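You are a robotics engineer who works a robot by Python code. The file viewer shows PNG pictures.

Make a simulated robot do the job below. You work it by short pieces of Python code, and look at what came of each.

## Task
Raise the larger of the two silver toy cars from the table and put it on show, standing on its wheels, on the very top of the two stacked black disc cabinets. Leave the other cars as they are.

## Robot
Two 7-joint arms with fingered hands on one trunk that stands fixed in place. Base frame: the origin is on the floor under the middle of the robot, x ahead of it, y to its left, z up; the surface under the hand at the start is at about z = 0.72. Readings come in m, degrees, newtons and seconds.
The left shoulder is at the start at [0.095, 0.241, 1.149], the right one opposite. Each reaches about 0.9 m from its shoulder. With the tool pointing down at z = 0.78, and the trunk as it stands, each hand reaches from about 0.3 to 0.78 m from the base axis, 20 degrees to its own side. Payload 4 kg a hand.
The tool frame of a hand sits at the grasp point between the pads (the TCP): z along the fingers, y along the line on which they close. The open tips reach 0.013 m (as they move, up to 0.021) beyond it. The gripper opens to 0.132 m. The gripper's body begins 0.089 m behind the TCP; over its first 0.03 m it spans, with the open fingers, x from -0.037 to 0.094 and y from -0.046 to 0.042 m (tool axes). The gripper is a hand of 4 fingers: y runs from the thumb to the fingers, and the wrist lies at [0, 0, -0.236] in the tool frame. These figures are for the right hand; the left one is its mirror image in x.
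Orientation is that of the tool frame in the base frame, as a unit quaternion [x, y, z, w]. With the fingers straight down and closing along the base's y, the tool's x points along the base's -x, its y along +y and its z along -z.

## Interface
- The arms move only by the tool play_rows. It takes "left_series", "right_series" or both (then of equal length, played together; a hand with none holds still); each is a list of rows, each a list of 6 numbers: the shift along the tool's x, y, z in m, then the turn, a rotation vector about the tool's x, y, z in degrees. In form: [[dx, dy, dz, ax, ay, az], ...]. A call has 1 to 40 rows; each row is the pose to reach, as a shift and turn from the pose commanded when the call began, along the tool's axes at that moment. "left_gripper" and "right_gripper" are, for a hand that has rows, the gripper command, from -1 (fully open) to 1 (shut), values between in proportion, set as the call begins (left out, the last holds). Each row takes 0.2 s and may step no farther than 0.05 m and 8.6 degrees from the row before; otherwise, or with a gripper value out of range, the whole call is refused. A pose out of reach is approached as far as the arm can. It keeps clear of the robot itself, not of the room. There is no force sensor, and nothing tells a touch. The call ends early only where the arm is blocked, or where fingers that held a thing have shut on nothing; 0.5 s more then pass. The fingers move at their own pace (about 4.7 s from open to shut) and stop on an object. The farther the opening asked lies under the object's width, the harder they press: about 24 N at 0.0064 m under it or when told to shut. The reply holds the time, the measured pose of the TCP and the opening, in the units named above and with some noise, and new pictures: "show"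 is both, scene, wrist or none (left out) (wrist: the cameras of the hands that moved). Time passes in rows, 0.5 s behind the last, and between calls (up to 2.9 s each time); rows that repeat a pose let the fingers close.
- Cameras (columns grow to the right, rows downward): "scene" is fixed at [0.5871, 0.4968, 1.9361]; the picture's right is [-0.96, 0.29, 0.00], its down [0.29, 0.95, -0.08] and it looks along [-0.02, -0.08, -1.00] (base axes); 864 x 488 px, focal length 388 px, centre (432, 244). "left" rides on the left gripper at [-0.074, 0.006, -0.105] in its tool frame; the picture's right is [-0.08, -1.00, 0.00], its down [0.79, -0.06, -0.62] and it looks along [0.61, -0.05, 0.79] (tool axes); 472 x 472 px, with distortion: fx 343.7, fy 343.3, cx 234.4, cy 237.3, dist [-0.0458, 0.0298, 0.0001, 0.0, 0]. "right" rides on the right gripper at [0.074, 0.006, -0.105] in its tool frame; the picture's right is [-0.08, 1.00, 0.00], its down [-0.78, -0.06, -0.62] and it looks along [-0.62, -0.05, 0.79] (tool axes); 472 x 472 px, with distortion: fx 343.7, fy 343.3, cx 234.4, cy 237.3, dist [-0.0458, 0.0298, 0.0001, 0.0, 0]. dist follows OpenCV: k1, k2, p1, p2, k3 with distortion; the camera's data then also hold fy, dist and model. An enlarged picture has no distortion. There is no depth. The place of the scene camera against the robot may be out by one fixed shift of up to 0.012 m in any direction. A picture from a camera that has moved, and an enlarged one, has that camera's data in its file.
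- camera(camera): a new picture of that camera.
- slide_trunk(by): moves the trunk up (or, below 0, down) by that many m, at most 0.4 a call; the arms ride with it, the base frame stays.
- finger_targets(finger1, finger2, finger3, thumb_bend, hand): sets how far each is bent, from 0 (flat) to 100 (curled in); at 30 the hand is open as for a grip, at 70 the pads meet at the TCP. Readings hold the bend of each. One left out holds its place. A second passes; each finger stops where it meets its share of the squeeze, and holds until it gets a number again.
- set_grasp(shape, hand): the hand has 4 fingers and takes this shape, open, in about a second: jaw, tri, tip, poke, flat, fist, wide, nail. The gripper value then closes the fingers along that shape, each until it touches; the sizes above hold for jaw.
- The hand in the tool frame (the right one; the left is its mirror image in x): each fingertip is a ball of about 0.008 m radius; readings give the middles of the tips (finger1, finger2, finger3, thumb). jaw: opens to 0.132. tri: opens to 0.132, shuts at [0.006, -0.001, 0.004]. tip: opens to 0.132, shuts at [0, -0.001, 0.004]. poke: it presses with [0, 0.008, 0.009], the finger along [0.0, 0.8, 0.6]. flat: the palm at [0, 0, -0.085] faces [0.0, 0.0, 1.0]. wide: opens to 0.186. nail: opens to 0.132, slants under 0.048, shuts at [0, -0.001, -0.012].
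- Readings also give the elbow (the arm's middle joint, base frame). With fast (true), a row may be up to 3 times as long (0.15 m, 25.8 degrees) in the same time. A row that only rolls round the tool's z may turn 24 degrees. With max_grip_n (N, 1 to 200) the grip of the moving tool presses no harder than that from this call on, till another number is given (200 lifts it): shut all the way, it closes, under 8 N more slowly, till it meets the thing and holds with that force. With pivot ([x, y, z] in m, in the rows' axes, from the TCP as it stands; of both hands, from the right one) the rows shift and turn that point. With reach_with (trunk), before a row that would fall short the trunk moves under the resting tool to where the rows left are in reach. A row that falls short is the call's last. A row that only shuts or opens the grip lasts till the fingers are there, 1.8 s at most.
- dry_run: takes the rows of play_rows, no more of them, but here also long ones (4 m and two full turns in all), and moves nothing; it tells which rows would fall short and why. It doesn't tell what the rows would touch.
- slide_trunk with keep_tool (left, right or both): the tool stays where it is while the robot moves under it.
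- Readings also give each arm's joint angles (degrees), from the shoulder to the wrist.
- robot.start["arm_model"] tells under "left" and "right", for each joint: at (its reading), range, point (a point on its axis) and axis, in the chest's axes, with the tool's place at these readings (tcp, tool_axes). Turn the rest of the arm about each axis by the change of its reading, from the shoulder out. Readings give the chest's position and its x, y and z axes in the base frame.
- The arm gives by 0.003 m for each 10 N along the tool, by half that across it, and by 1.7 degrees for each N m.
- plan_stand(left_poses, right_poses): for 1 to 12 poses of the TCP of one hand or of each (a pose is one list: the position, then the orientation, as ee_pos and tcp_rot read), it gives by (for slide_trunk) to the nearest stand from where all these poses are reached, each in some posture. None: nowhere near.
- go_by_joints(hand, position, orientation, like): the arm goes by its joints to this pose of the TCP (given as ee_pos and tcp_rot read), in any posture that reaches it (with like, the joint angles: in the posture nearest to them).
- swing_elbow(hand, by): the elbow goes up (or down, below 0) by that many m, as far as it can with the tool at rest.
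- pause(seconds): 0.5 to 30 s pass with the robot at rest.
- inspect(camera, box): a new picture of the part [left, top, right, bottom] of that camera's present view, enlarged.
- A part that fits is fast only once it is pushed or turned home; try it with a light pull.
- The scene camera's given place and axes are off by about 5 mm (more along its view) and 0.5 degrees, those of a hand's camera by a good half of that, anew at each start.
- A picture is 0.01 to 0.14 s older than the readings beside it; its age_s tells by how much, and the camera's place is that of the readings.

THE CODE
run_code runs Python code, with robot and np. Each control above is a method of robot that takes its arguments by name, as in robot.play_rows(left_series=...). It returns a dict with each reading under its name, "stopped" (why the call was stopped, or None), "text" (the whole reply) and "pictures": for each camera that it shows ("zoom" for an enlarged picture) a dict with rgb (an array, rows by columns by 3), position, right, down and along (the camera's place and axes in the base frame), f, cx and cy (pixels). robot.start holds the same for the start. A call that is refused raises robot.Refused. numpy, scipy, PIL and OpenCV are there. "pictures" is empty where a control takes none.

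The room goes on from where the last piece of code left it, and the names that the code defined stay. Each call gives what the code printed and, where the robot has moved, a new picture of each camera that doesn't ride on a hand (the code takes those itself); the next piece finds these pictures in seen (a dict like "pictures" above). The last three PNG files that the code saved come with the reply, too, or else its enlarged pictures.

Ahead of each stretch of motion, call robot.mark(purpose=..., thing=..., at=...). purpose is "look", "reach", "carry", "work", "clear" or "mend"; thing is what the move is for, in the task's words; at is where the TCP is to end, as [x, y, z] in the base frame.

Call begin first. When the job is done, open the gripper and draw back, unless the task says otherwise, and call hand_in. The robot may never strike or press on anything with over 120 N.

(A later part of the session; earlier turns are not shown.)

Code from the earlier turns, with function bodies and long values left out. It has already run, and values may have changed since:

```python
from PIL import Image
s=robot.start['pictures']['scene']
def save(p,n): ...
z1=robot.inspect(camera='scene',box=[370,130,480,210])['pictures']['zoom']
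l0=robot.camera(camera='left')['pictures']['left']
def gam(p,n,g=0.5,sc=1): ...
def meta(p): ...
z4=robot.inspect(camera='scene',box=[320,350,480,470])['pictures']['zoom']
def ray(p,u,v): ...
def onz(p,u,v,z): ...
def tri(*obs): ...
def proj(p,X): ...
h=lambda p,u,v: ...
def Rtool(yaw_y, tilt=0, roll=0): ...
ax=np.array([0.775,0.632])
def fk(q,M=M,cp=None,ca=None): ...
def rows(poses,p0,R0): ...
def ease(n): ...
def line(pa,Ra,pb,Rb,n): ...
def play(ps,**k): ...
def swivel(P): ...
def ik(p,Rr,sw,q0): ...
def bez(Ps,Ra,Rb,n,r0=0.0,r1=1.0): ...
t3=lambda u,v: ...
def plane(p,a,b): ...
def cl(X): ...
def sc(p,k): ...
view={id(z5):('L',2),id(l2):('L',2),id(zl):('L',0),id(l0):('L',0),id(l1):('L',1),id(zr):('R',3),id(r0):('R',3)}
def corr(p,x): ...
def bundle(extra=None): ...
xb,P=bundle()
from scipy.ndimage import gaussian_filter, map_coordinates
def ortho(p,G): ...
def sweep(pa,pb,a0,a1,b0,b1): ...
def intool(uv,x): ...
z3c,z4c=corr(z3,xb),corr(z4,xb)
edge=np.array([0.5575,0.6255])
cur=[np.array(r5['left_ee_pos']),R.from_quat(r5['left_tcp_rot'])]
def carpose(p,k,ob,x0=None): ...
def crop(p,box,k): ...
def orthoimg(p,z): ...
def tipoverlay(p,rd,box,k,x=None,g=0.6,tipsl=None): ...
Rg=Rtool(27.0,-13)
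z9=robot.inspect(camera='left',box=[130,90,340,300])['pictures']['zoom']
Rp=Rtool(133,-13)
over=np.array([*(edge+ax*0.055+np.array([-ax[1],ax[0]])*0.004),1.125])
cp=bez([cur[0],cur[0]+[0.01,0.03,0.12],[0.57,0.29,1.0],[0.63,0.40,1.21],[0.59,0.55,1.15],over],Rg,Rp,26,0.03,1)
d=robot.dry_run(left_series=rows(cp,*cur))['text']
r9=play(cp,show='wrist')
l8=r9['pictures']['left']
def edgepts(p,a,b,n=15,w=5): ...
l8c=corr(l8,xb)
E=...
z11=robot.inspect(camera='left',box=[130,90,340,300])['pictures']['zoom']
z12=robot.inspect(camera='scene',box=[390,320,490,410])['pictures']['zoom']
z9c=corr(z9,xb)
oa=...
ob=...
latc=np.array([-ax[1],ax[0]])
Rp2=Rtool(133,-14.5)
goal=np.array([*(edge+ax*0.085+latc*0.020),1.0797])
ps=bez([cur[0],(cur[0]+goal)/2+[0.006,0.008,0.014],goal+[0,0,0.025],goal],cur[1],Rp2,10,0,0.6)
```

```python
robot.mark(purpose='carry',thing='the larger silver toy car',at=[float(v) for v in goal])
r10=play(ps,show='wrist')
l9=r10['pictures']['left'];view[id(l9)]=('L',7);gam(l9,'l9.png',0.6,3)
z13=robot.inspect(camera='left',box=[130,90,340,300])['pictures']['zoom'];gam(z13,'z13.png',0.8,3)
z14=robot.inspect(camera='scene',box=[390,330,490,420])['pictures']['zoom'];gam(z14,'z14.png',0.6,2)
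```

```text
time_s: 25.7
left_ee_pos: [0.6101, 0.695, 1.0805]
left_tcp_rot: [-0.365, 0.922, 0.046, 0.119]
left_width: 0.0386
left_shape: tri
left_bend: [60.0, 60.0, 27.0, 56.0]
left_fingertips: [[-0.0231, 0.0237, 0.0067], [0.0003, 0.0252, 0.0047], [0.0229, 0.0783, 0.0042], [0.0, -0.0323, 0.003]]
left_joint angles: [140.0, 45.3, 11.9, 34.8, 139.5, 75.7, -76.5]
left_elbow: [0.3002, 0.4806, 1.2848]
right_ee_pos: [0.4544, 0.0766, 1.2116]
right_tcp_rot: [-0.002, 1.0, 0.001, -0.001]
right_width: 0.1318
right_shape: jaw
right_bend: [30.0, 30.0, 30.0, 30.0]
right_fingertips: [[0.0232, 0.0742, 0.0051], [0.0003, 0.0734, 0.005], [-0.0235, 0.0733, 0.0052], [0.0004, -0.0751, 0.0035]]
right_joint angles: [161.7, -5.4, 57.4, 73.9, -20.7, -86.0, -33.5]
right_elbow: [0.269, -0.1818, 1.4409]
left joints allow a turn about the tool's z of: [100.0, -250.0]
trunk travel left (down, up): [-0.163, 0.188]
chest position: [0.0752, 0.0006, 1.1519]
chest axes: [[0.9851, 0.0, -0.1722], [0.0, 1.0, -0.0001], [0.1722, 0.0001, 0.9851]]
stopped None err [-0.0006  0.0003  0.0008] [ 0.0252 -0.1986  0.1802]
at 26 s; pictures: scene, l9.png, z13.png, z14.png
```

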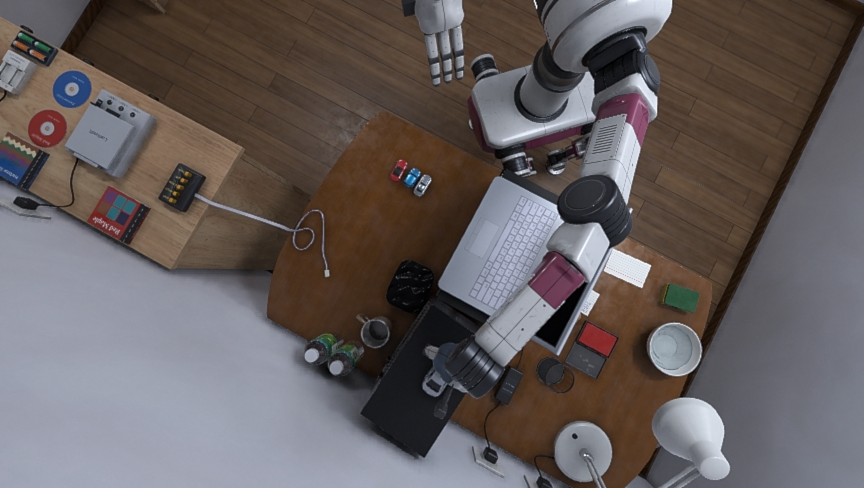

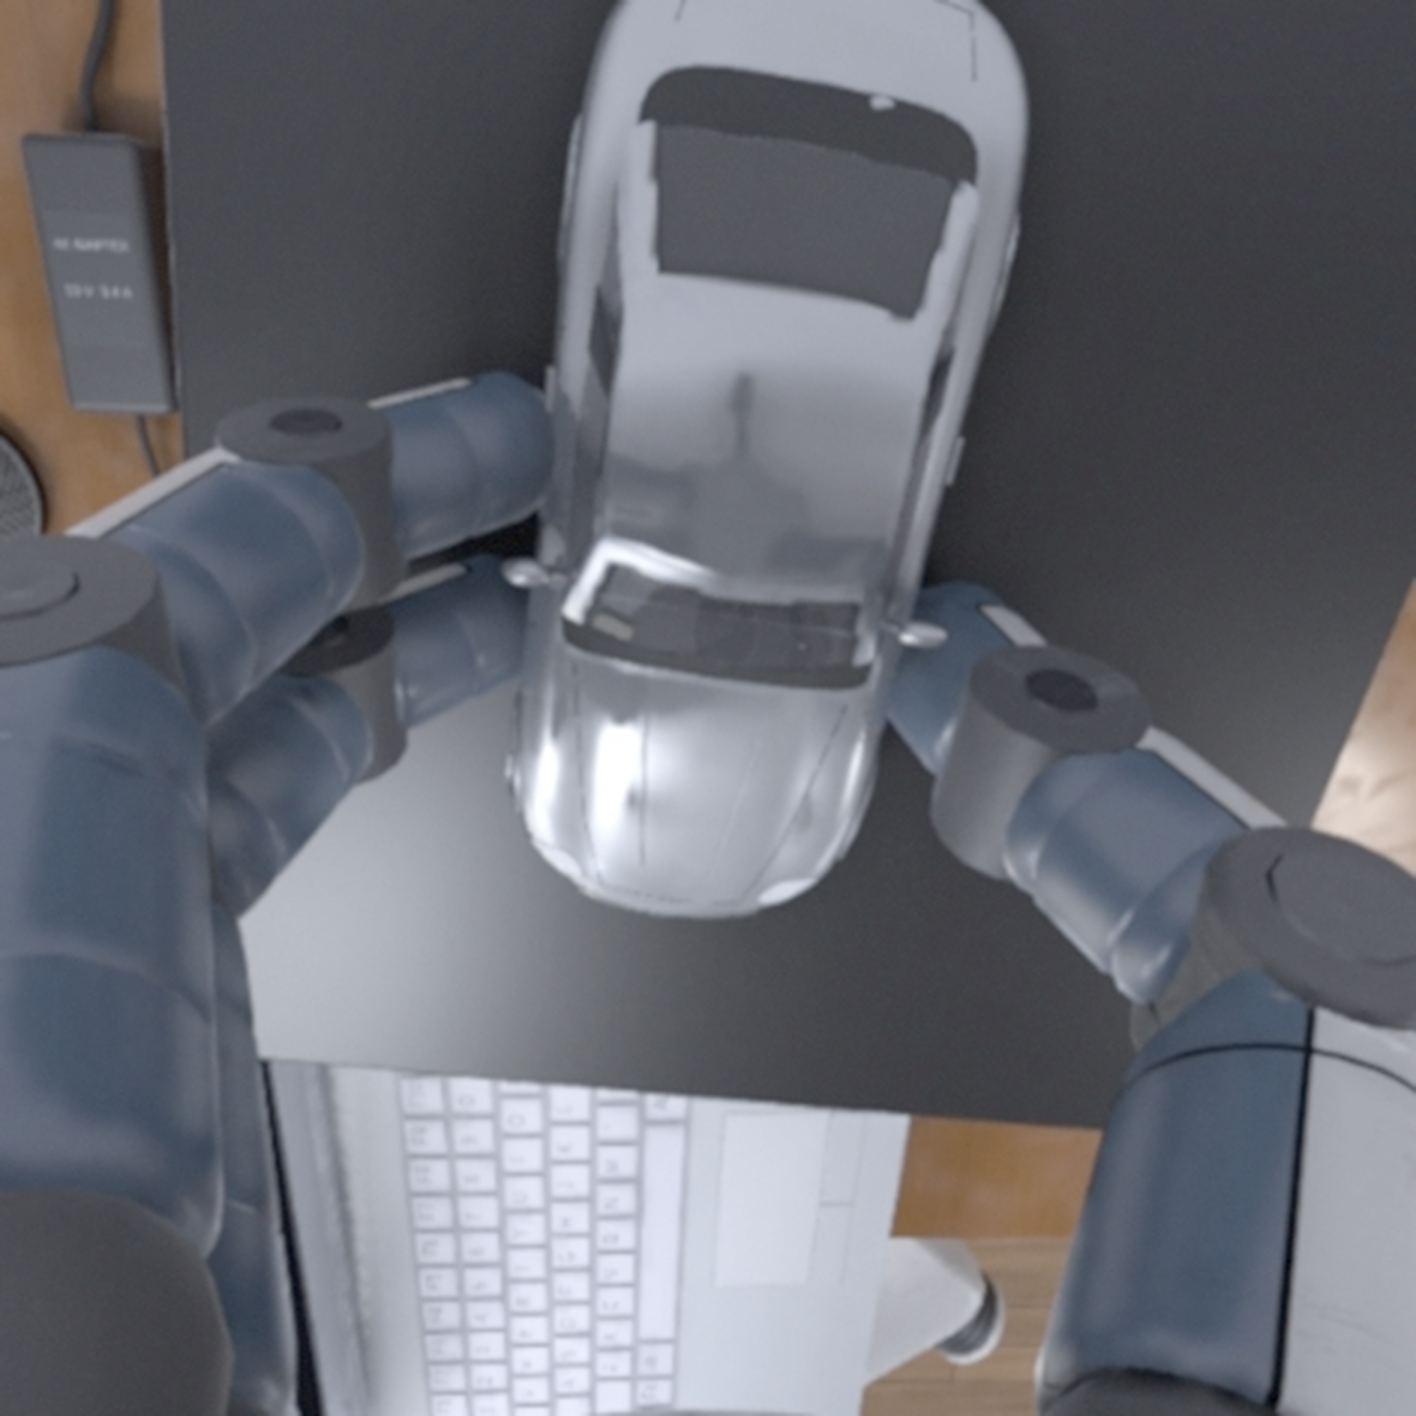

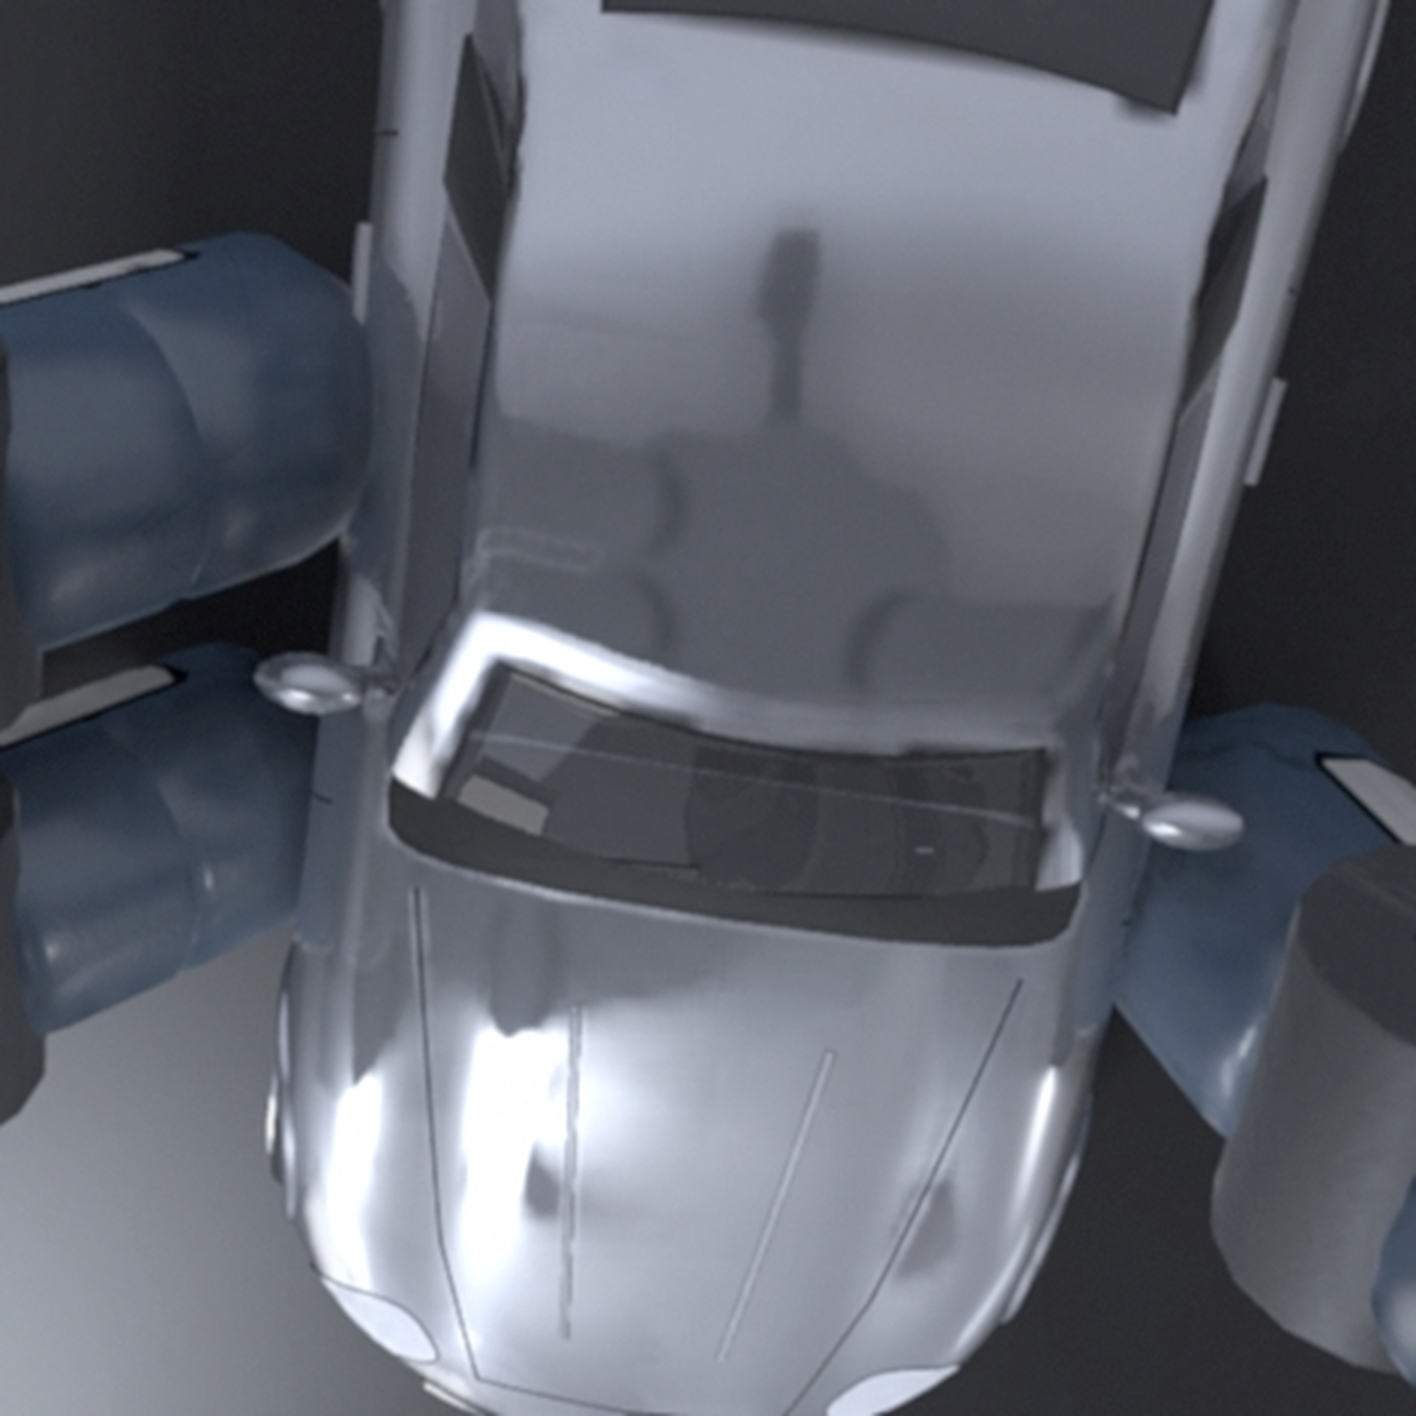

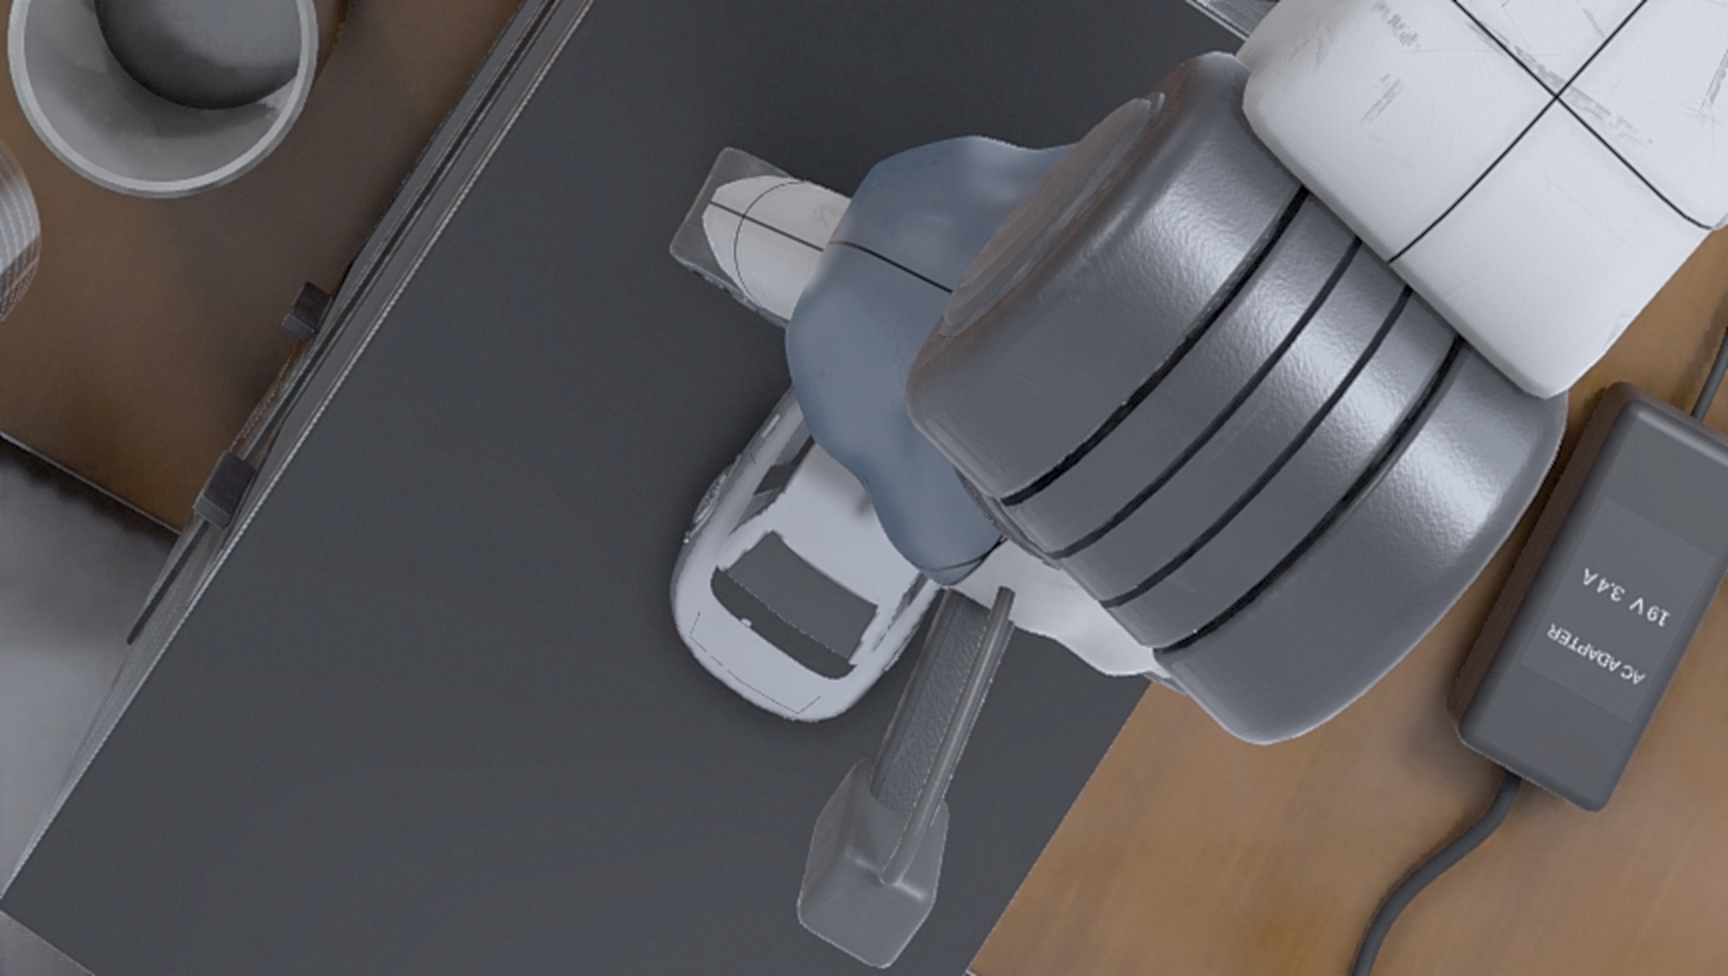

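```python
l9c=corr(l9,xb)
E['hL']=(l8c,edgepts(l8,(205/3,315/3),(211/3,420/3),w=2))
E['kL']=(l9c,edgepts(l9,(161/3,12/3),(180/3,380/3),w=2));E['kR']=(l9c,edgepts(l9,(1398/3,615/3),(1315/3,815/3),w=3))
for z in [1.062,1.064,1.066,1.068,1.07]:
    o={}
    for k,(p,e) in E.items():
        X=np.array([onz(p,u,v,z)[:2] for u,v in e]);a_=(X-edge)@ax;b_=(X-edge)@latc;o[k]=np.median(b_-np.radians(.25)*(a_-.1))
    print(z,'far',round(o['hL']-o['hR'],4),'near',round(o['kL']-o['kR'],4),'scene',round(o['sL']-o['sR'],4),[round(float((onz(l9c,u/3,v/3,z)[:2]-edge)@ax),4) for u,v in [(420,1072),(1000,1121)]])
```

```text
1.062 far 0.1709 near 0.1741 scene 0.1674 [-0.006, -0.0047]
1.064 far 0.1691 near 0.1716 scene 0.167 [-0.0041, -0.0028]
1.066 far 0.1672 near 0.1692 scene 0.1666 [-0.0022, -0.0009]
1.068 far 0.1653 near 0.1667 scene 0.1662 [-0.0003, 0.0009]
1.07 far 0.1635 near 0.1642 scene 0.1658 [0.0016, 0.0028]
at 26 s; pictures: none, as the robot has not moved
```

```python
g2=goal-[0,0,0.0015]
robot.mark(purpose='carry',thing='the larger silver toy car',at=[float(v) for v in g2])
r11=play([(g2,Rp2)])
back=np.array([*(edge-ax*0.04-latc*0.02),1.18])
robot.mark(purpose='clear',thing='the larger silver toy car',at=[float(v) for v in back])
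r12=play([(g2,Rp2)],left_gripper=-0.15,show='wrist')
gam(r12['pictures']['left'],'l10.png',0.6,2)
ps=bez([g2,g2+[*(-ax*0.012),0.06],g2+[*(-ax*0.04),0.09],back],Rp2,Rp2,11)
print(robot.dry_run(left_series=rows(ps,*cur))['text'])
q=np.array(r12['left_joint angles']);sw=swivel(fk(q)[2])
for p,rr in ps:
    q,c=ik(p,rr,sw,q);print(p,q.round(0),round(c,5),fk(q)[2][3])
```

```text
time_s: 26.1
left_ee_pos: [0.6104, 0.6962, 1.0778]
left_tcp_rot: [-0.365, 0.922, 0.046, 0.119]
left_width: 0.0388
left_shape: tri
left_bend: [60.0, 60.0, 27.0, 56.0]
left_fingertips: [[-0.0231, 0.0237, 0.0067], [0.0003, 0.0252, 0.0047], [0.0229, 0.0783, 0.0042], [0.0, -0.0323, 0.003]]
left_joint angles: [140.0, 45.4, 11.9, 35.1, 139.4, 75.4, -76.4]
left_elbow: [0.2995, 0.4792, 1.2838]
right_ee_pos: [0.4543, 0.0766, 1.2117]
right_tcp_rot: [-0.002, 1.0, 0.001, -0.001]
right_width: 0.1318
right_shape: jaw
right_bend: [30.0, 30.0, 30.0, 30.0]
right_fingertips: [[0.0232, 0.0742, 0.0051], [0.0003, 0.0734, 0.005], [-0.0235, 0.0733, 0.0052], [0.0004, -0.0751, 0.0035]]
right_joint angles: [161.7, -5.4, 57.4, 73.9, -20.7, -86.0, -33.6]
right_elbow: [0.269, -0.1818, 1.4409]
left joints allow a turn about the tool's z of: [100.0, -250.0]
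trunk travel left (down, up): [-0.163, 0.188]
chest position: [0.0752, 0.0005, 1.1519]
chest axes: [[0.9851, 0.0, -0.1721], [0.0, 1.0, 0.0], [0.1721, 0.0, 0.9851]]
stopped None err [-0.0003  0.0015 -0.0004] [ 0.0252 -0.1986  0.1802]
time_s: 27.7
left_ee_pos: [0.61, 0.6963, 1.0777]
left_tcp_rot: [-0.365, 0.922, 0.046, 0.119]
left_width: 0.0801
left_shape: tri
left_bend: [47.0, 45.0, 0.0, 46.0]
left_fingertips: [[-0.023, 0.0452, 0.0049], [0.0001, 0.0499, 0.0044], [0.0234, 0.1016, -0.0123], [-0.0002, -0.0484, 0.0039]]
left_joint angles: [140.1, 45.5, 11.9, 35.2, 139.4, 75.4, -76.4]
left_elbow: [0.2995, 0.4792, 1.2838]
right_ee_pos: [0.4542, 0.0765, 1.2118]
right_tcp_rot: [-0.002, 1.0, 0.001, -0.001]
right_width: 0.1318
right_shape: jaw
right_bend: [30.0, 30.0, 30.0, 30.0]
right_fingertips: [[0.0232, 0.0742, 0.0051], [0.0003, 0.0734, 0.005], [-0.0235, 0.0733, 0.0052], [0.0004, -0.0751, 0.0035]]
right_joint angles: [161.7, -5.4, 57.4, 73.9, -20.7, -86.0, -33.6]
right_elbow: [0.269, -0.1818, 1.4409]
left joints allow a turn about the tool's z of: [100.0, -250.0]
trunk travel left (down, up): [-0.163, 0.188]
chest position: [0.075, 0.0005, 1.1519]
chest axes: [[0.9851, 0.0, -0.172], [0.0, 1.0, 0.0], [0.172, 0.0, 0.9851]]
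stopped None err [-0.0007  0.0016 -0.0005] [ 0.0252 -0.1986  0.1802]
every row is in reach
left fingertips at the last pose, as now bent (base frame): [[0.524, 0.636, 1.181], [0.506, 0.623, 1.175], [0.45, 0.643, 1.186], [0.572, 0.552, 1.176]]
[0.6102 0.6942 1.0818] [141.  45.  12.  36. 139.  76. -76.] 0.0 [0.3003 0.4814 1.2879]
[0.6082 0.6926 1.0923] [142.  45.  11.  35. 139.  77. -76.] 0.0 [0.2989 0.4798 1.2927]
[0.6043 0.6891 1.1085] [144.  44.  10.  36. 140.  78. -76.] 0.0 [0.295  0.4775 1.3017]
[0.5974 0.682  1.1279] [148.  43.   8.  38. 140.  79. -75.] 0.0 [0.2859 0.475  1.3167]
[0.5871 0.6692 1.1466] [154.  42.   4.  44. 140.  79. -73.] 0.0 [0.2693 0.4722 1.3375]
[0.5749 0.6512 1.1606] [160.  41.   1.  52. 140.  77. -70.] 0.0 [0.2486 0.4682 1.3593]
[0.5631 0.6312 1.1696] [166.  40.  -2.  59. 140.  76. -67.] 0.0 [0.2289 0.4633 1.3774]
[0.553  0.6125 1.1749] [170.  39.  -4.  65. 139.  75. -64.] 0.0 [0.2136 0.4583 1.3904]
[0.5454 0.5976 1.178 ] [170.  37.  -4.  66. 140.  78. -63.] 0.00124 [0.2153 0.452  1.3951]
[0.5407 0.588  1.1795] [170.  37.  -3.  66. 141.  79. -62.] 0.0031 [0.2163 0.4482 1.3978]
[0.5391 0.5847 1.18  ] [170.  36.  -3.  66. 141.  80. -62.] 0.00392 [0.2166 0.447  1.3986]
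at 28 s; pictures: scene, l10.png
```

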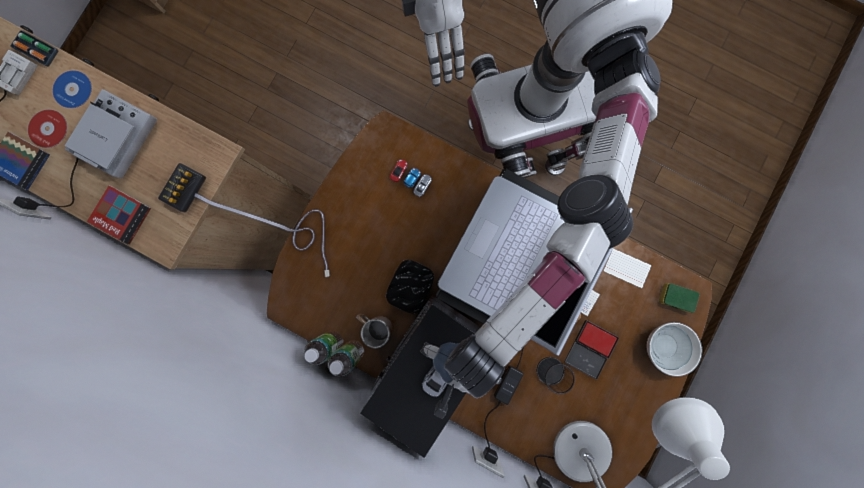

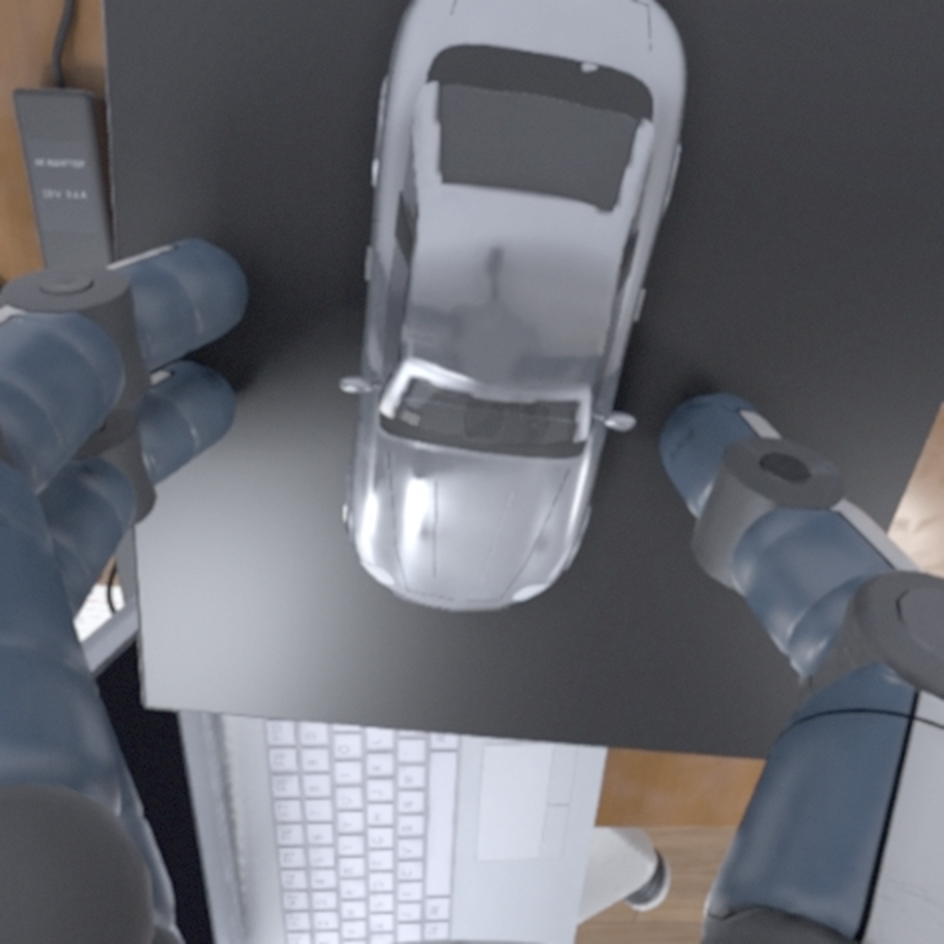

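```python
back=np.array([*(edge-ax*0.035-latc*0.02),1.17]);Rb=Rtool(133,-7)
ps=bez([g2,g2+[*(-ax*0.012),0.055],g2+[*(-ax*0.045),0.085],back],Rp2,Rb,11,0.3,1)
d=robot.dry_run(left_series=rows(ps,*cur))['text'];print(d);assert d.startswith('every')
robot.mark(purpose='clear',thing='the larger silver toy car',at=[float(v) for v in back])
r13=play(ps,left_gripper=-1,show='wrist')
za=robot.inspect(camera='scene',box=[350,290,510,465])['pictures']['zoom'];gam(za,'za.png',0.7,2)
zb=robot.inspect(camera='scene',box=[370,130,480,210])['pictures']['zoom']
Image.fromarray(np.hstack([z1['rgb'],zb['rgb']])).save('zb.png')
sn=robot.camera(camera='scene')['pictures']['scene']
Image.fromarray(np.clip(np.abs(sn['rgb'].astype(int)-s['rgb'])*3,0,255).astype(np.uint8)).resize((1728,976)).save('d.png')
```

```text
every row is in reach
left fingertips at the last pose, as now bent (base frame): [[0.528, 0.639, 1.168], [0.509, 0.625, 1.165], [0.455, 0.647, 1.179], [0.575, 0.554, 1.166]]
time_s: 30.4
left_ee_pos: [0.5432, 0.5877, 1.1681]
left_tcp_rot: [-0.368, 0.928, 0.023, 0.058]
left_width: 0.1319
left_shape: tri
left_bend: [30.0, 30.0, 1.0, 30.0]
left_fingertips: [[-0.023, 0.0744, 0.0047], [0.0, 0.0743, 0.0042], [0.0233, 0.1009, -0.011], [0.0005, -0.0757, 0.0046]]
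left_joint angles: [167.8, 41.4, 3.5, 62.9, 137.2, 84.4, -61.7]
left_elbow: [0.2204, 0.4669, 1.3724]
right_ee_pos: [0.4543, 0.0765, 1.2117]
right_tcp_rot: [-0.002, 1.0, 0.001, -0.001]
right_width: 0.1318
right_shape: jaw
right_bend: [30.0, 30.0, 30.0, 30.0]
right_fingertips: [[0.0232, 0.0742, 0.0051], [0.0003, 0.0734, 0.005], [-0.0235, 0.0733, 0.0052], [0.0004, -0.0751, 0.0035]]
right_joint angles: [161.9, -5.4, 57.5, 73.8, -20.7, -86.2, -33.5]
right_elbow: [0.2682, -0.182, 1.4396]
left joints allow a turn about the tool's z of: [120.0, -240.0]
trunk travel left (down, up): [-0.163, 0.188]
chest position: [0.0748, 0.0003, 1.1512]
chest axes: [[0.9847, 0.0, -0.1741], [0.0, 1.0, 0.0001], [0.1741, -0.0001, 0.9847]]
stopped None err [ 0.0002 -0.0002 -0.0019] [ 0.1044 -0.1114  0.2618]
at 30 s; pictures: scene, za.png, zb.png, d.png
```

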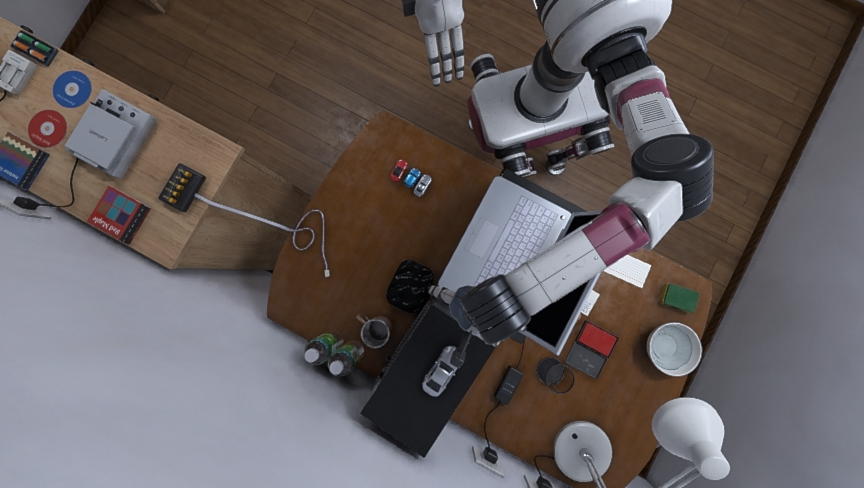

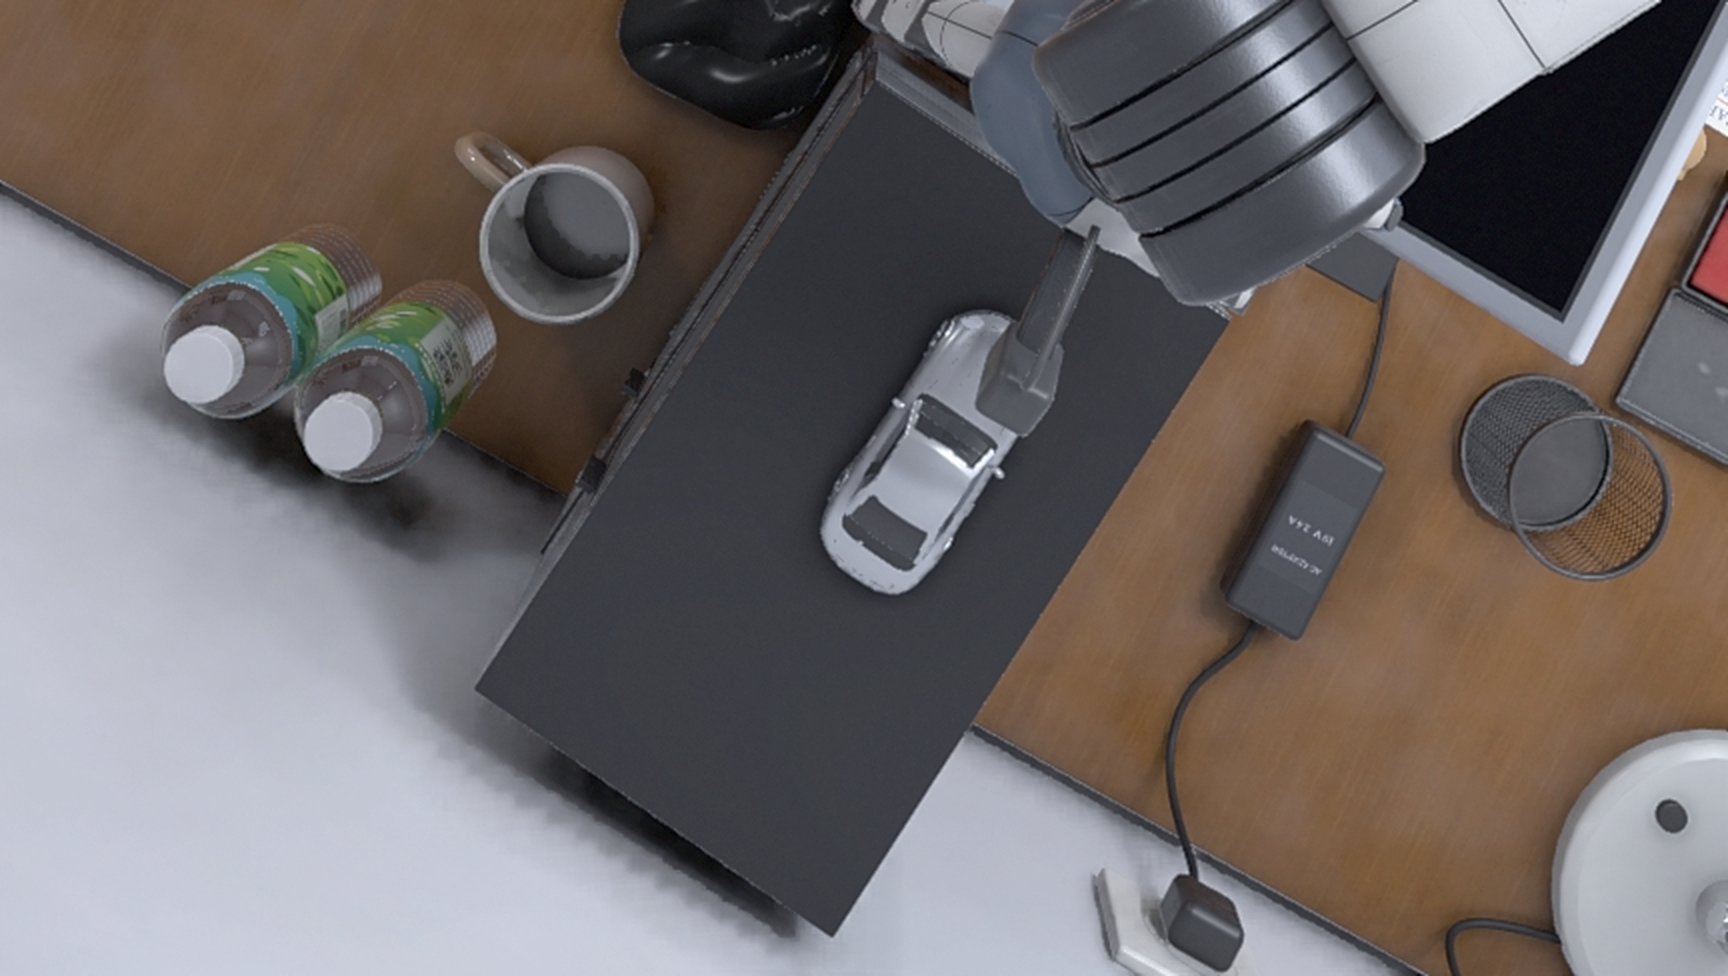

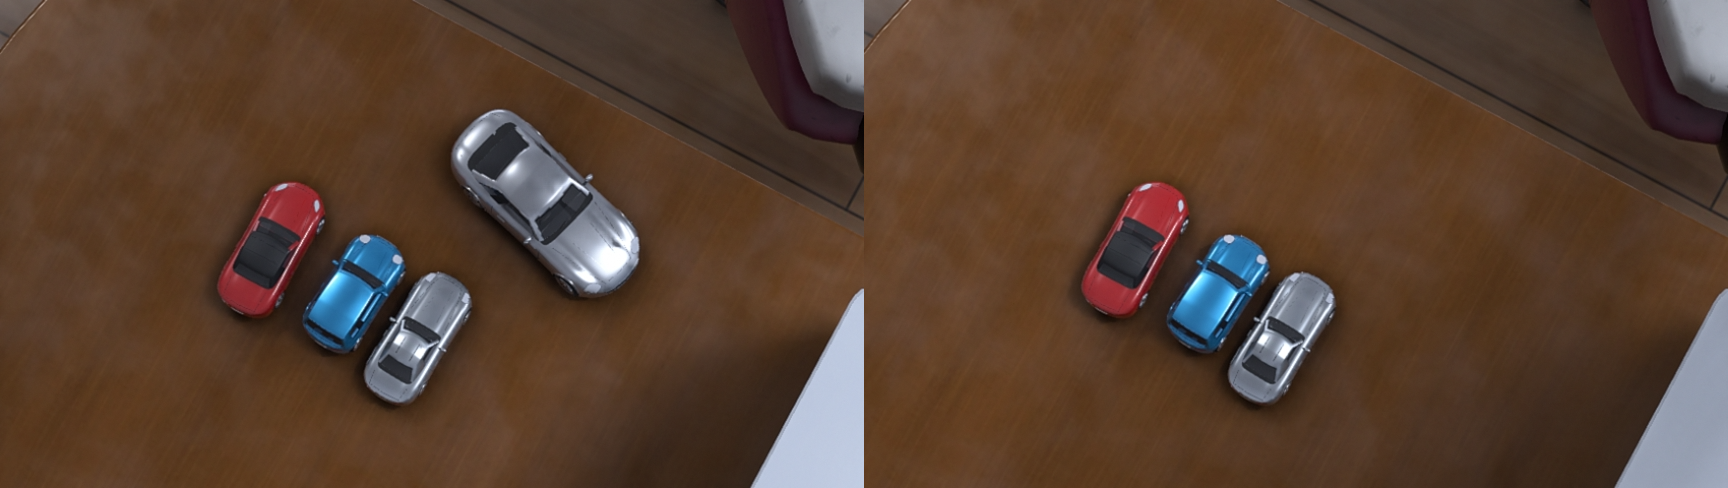

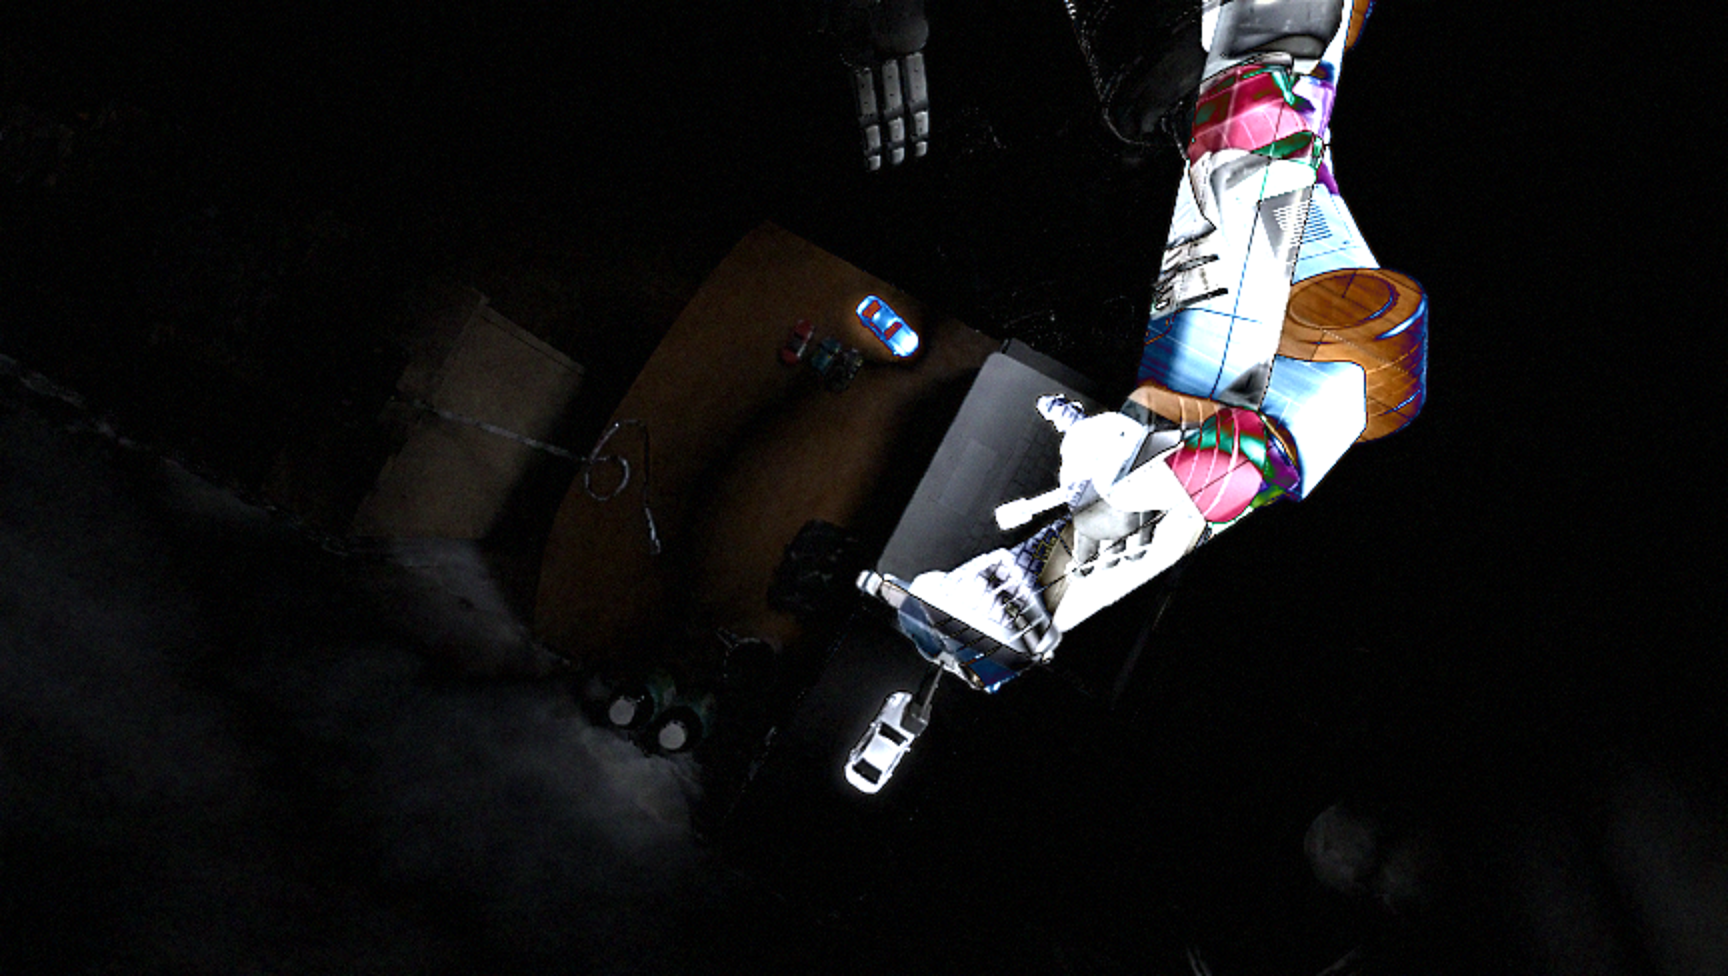

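Request:
hand_in()

```text
Handed in.
```

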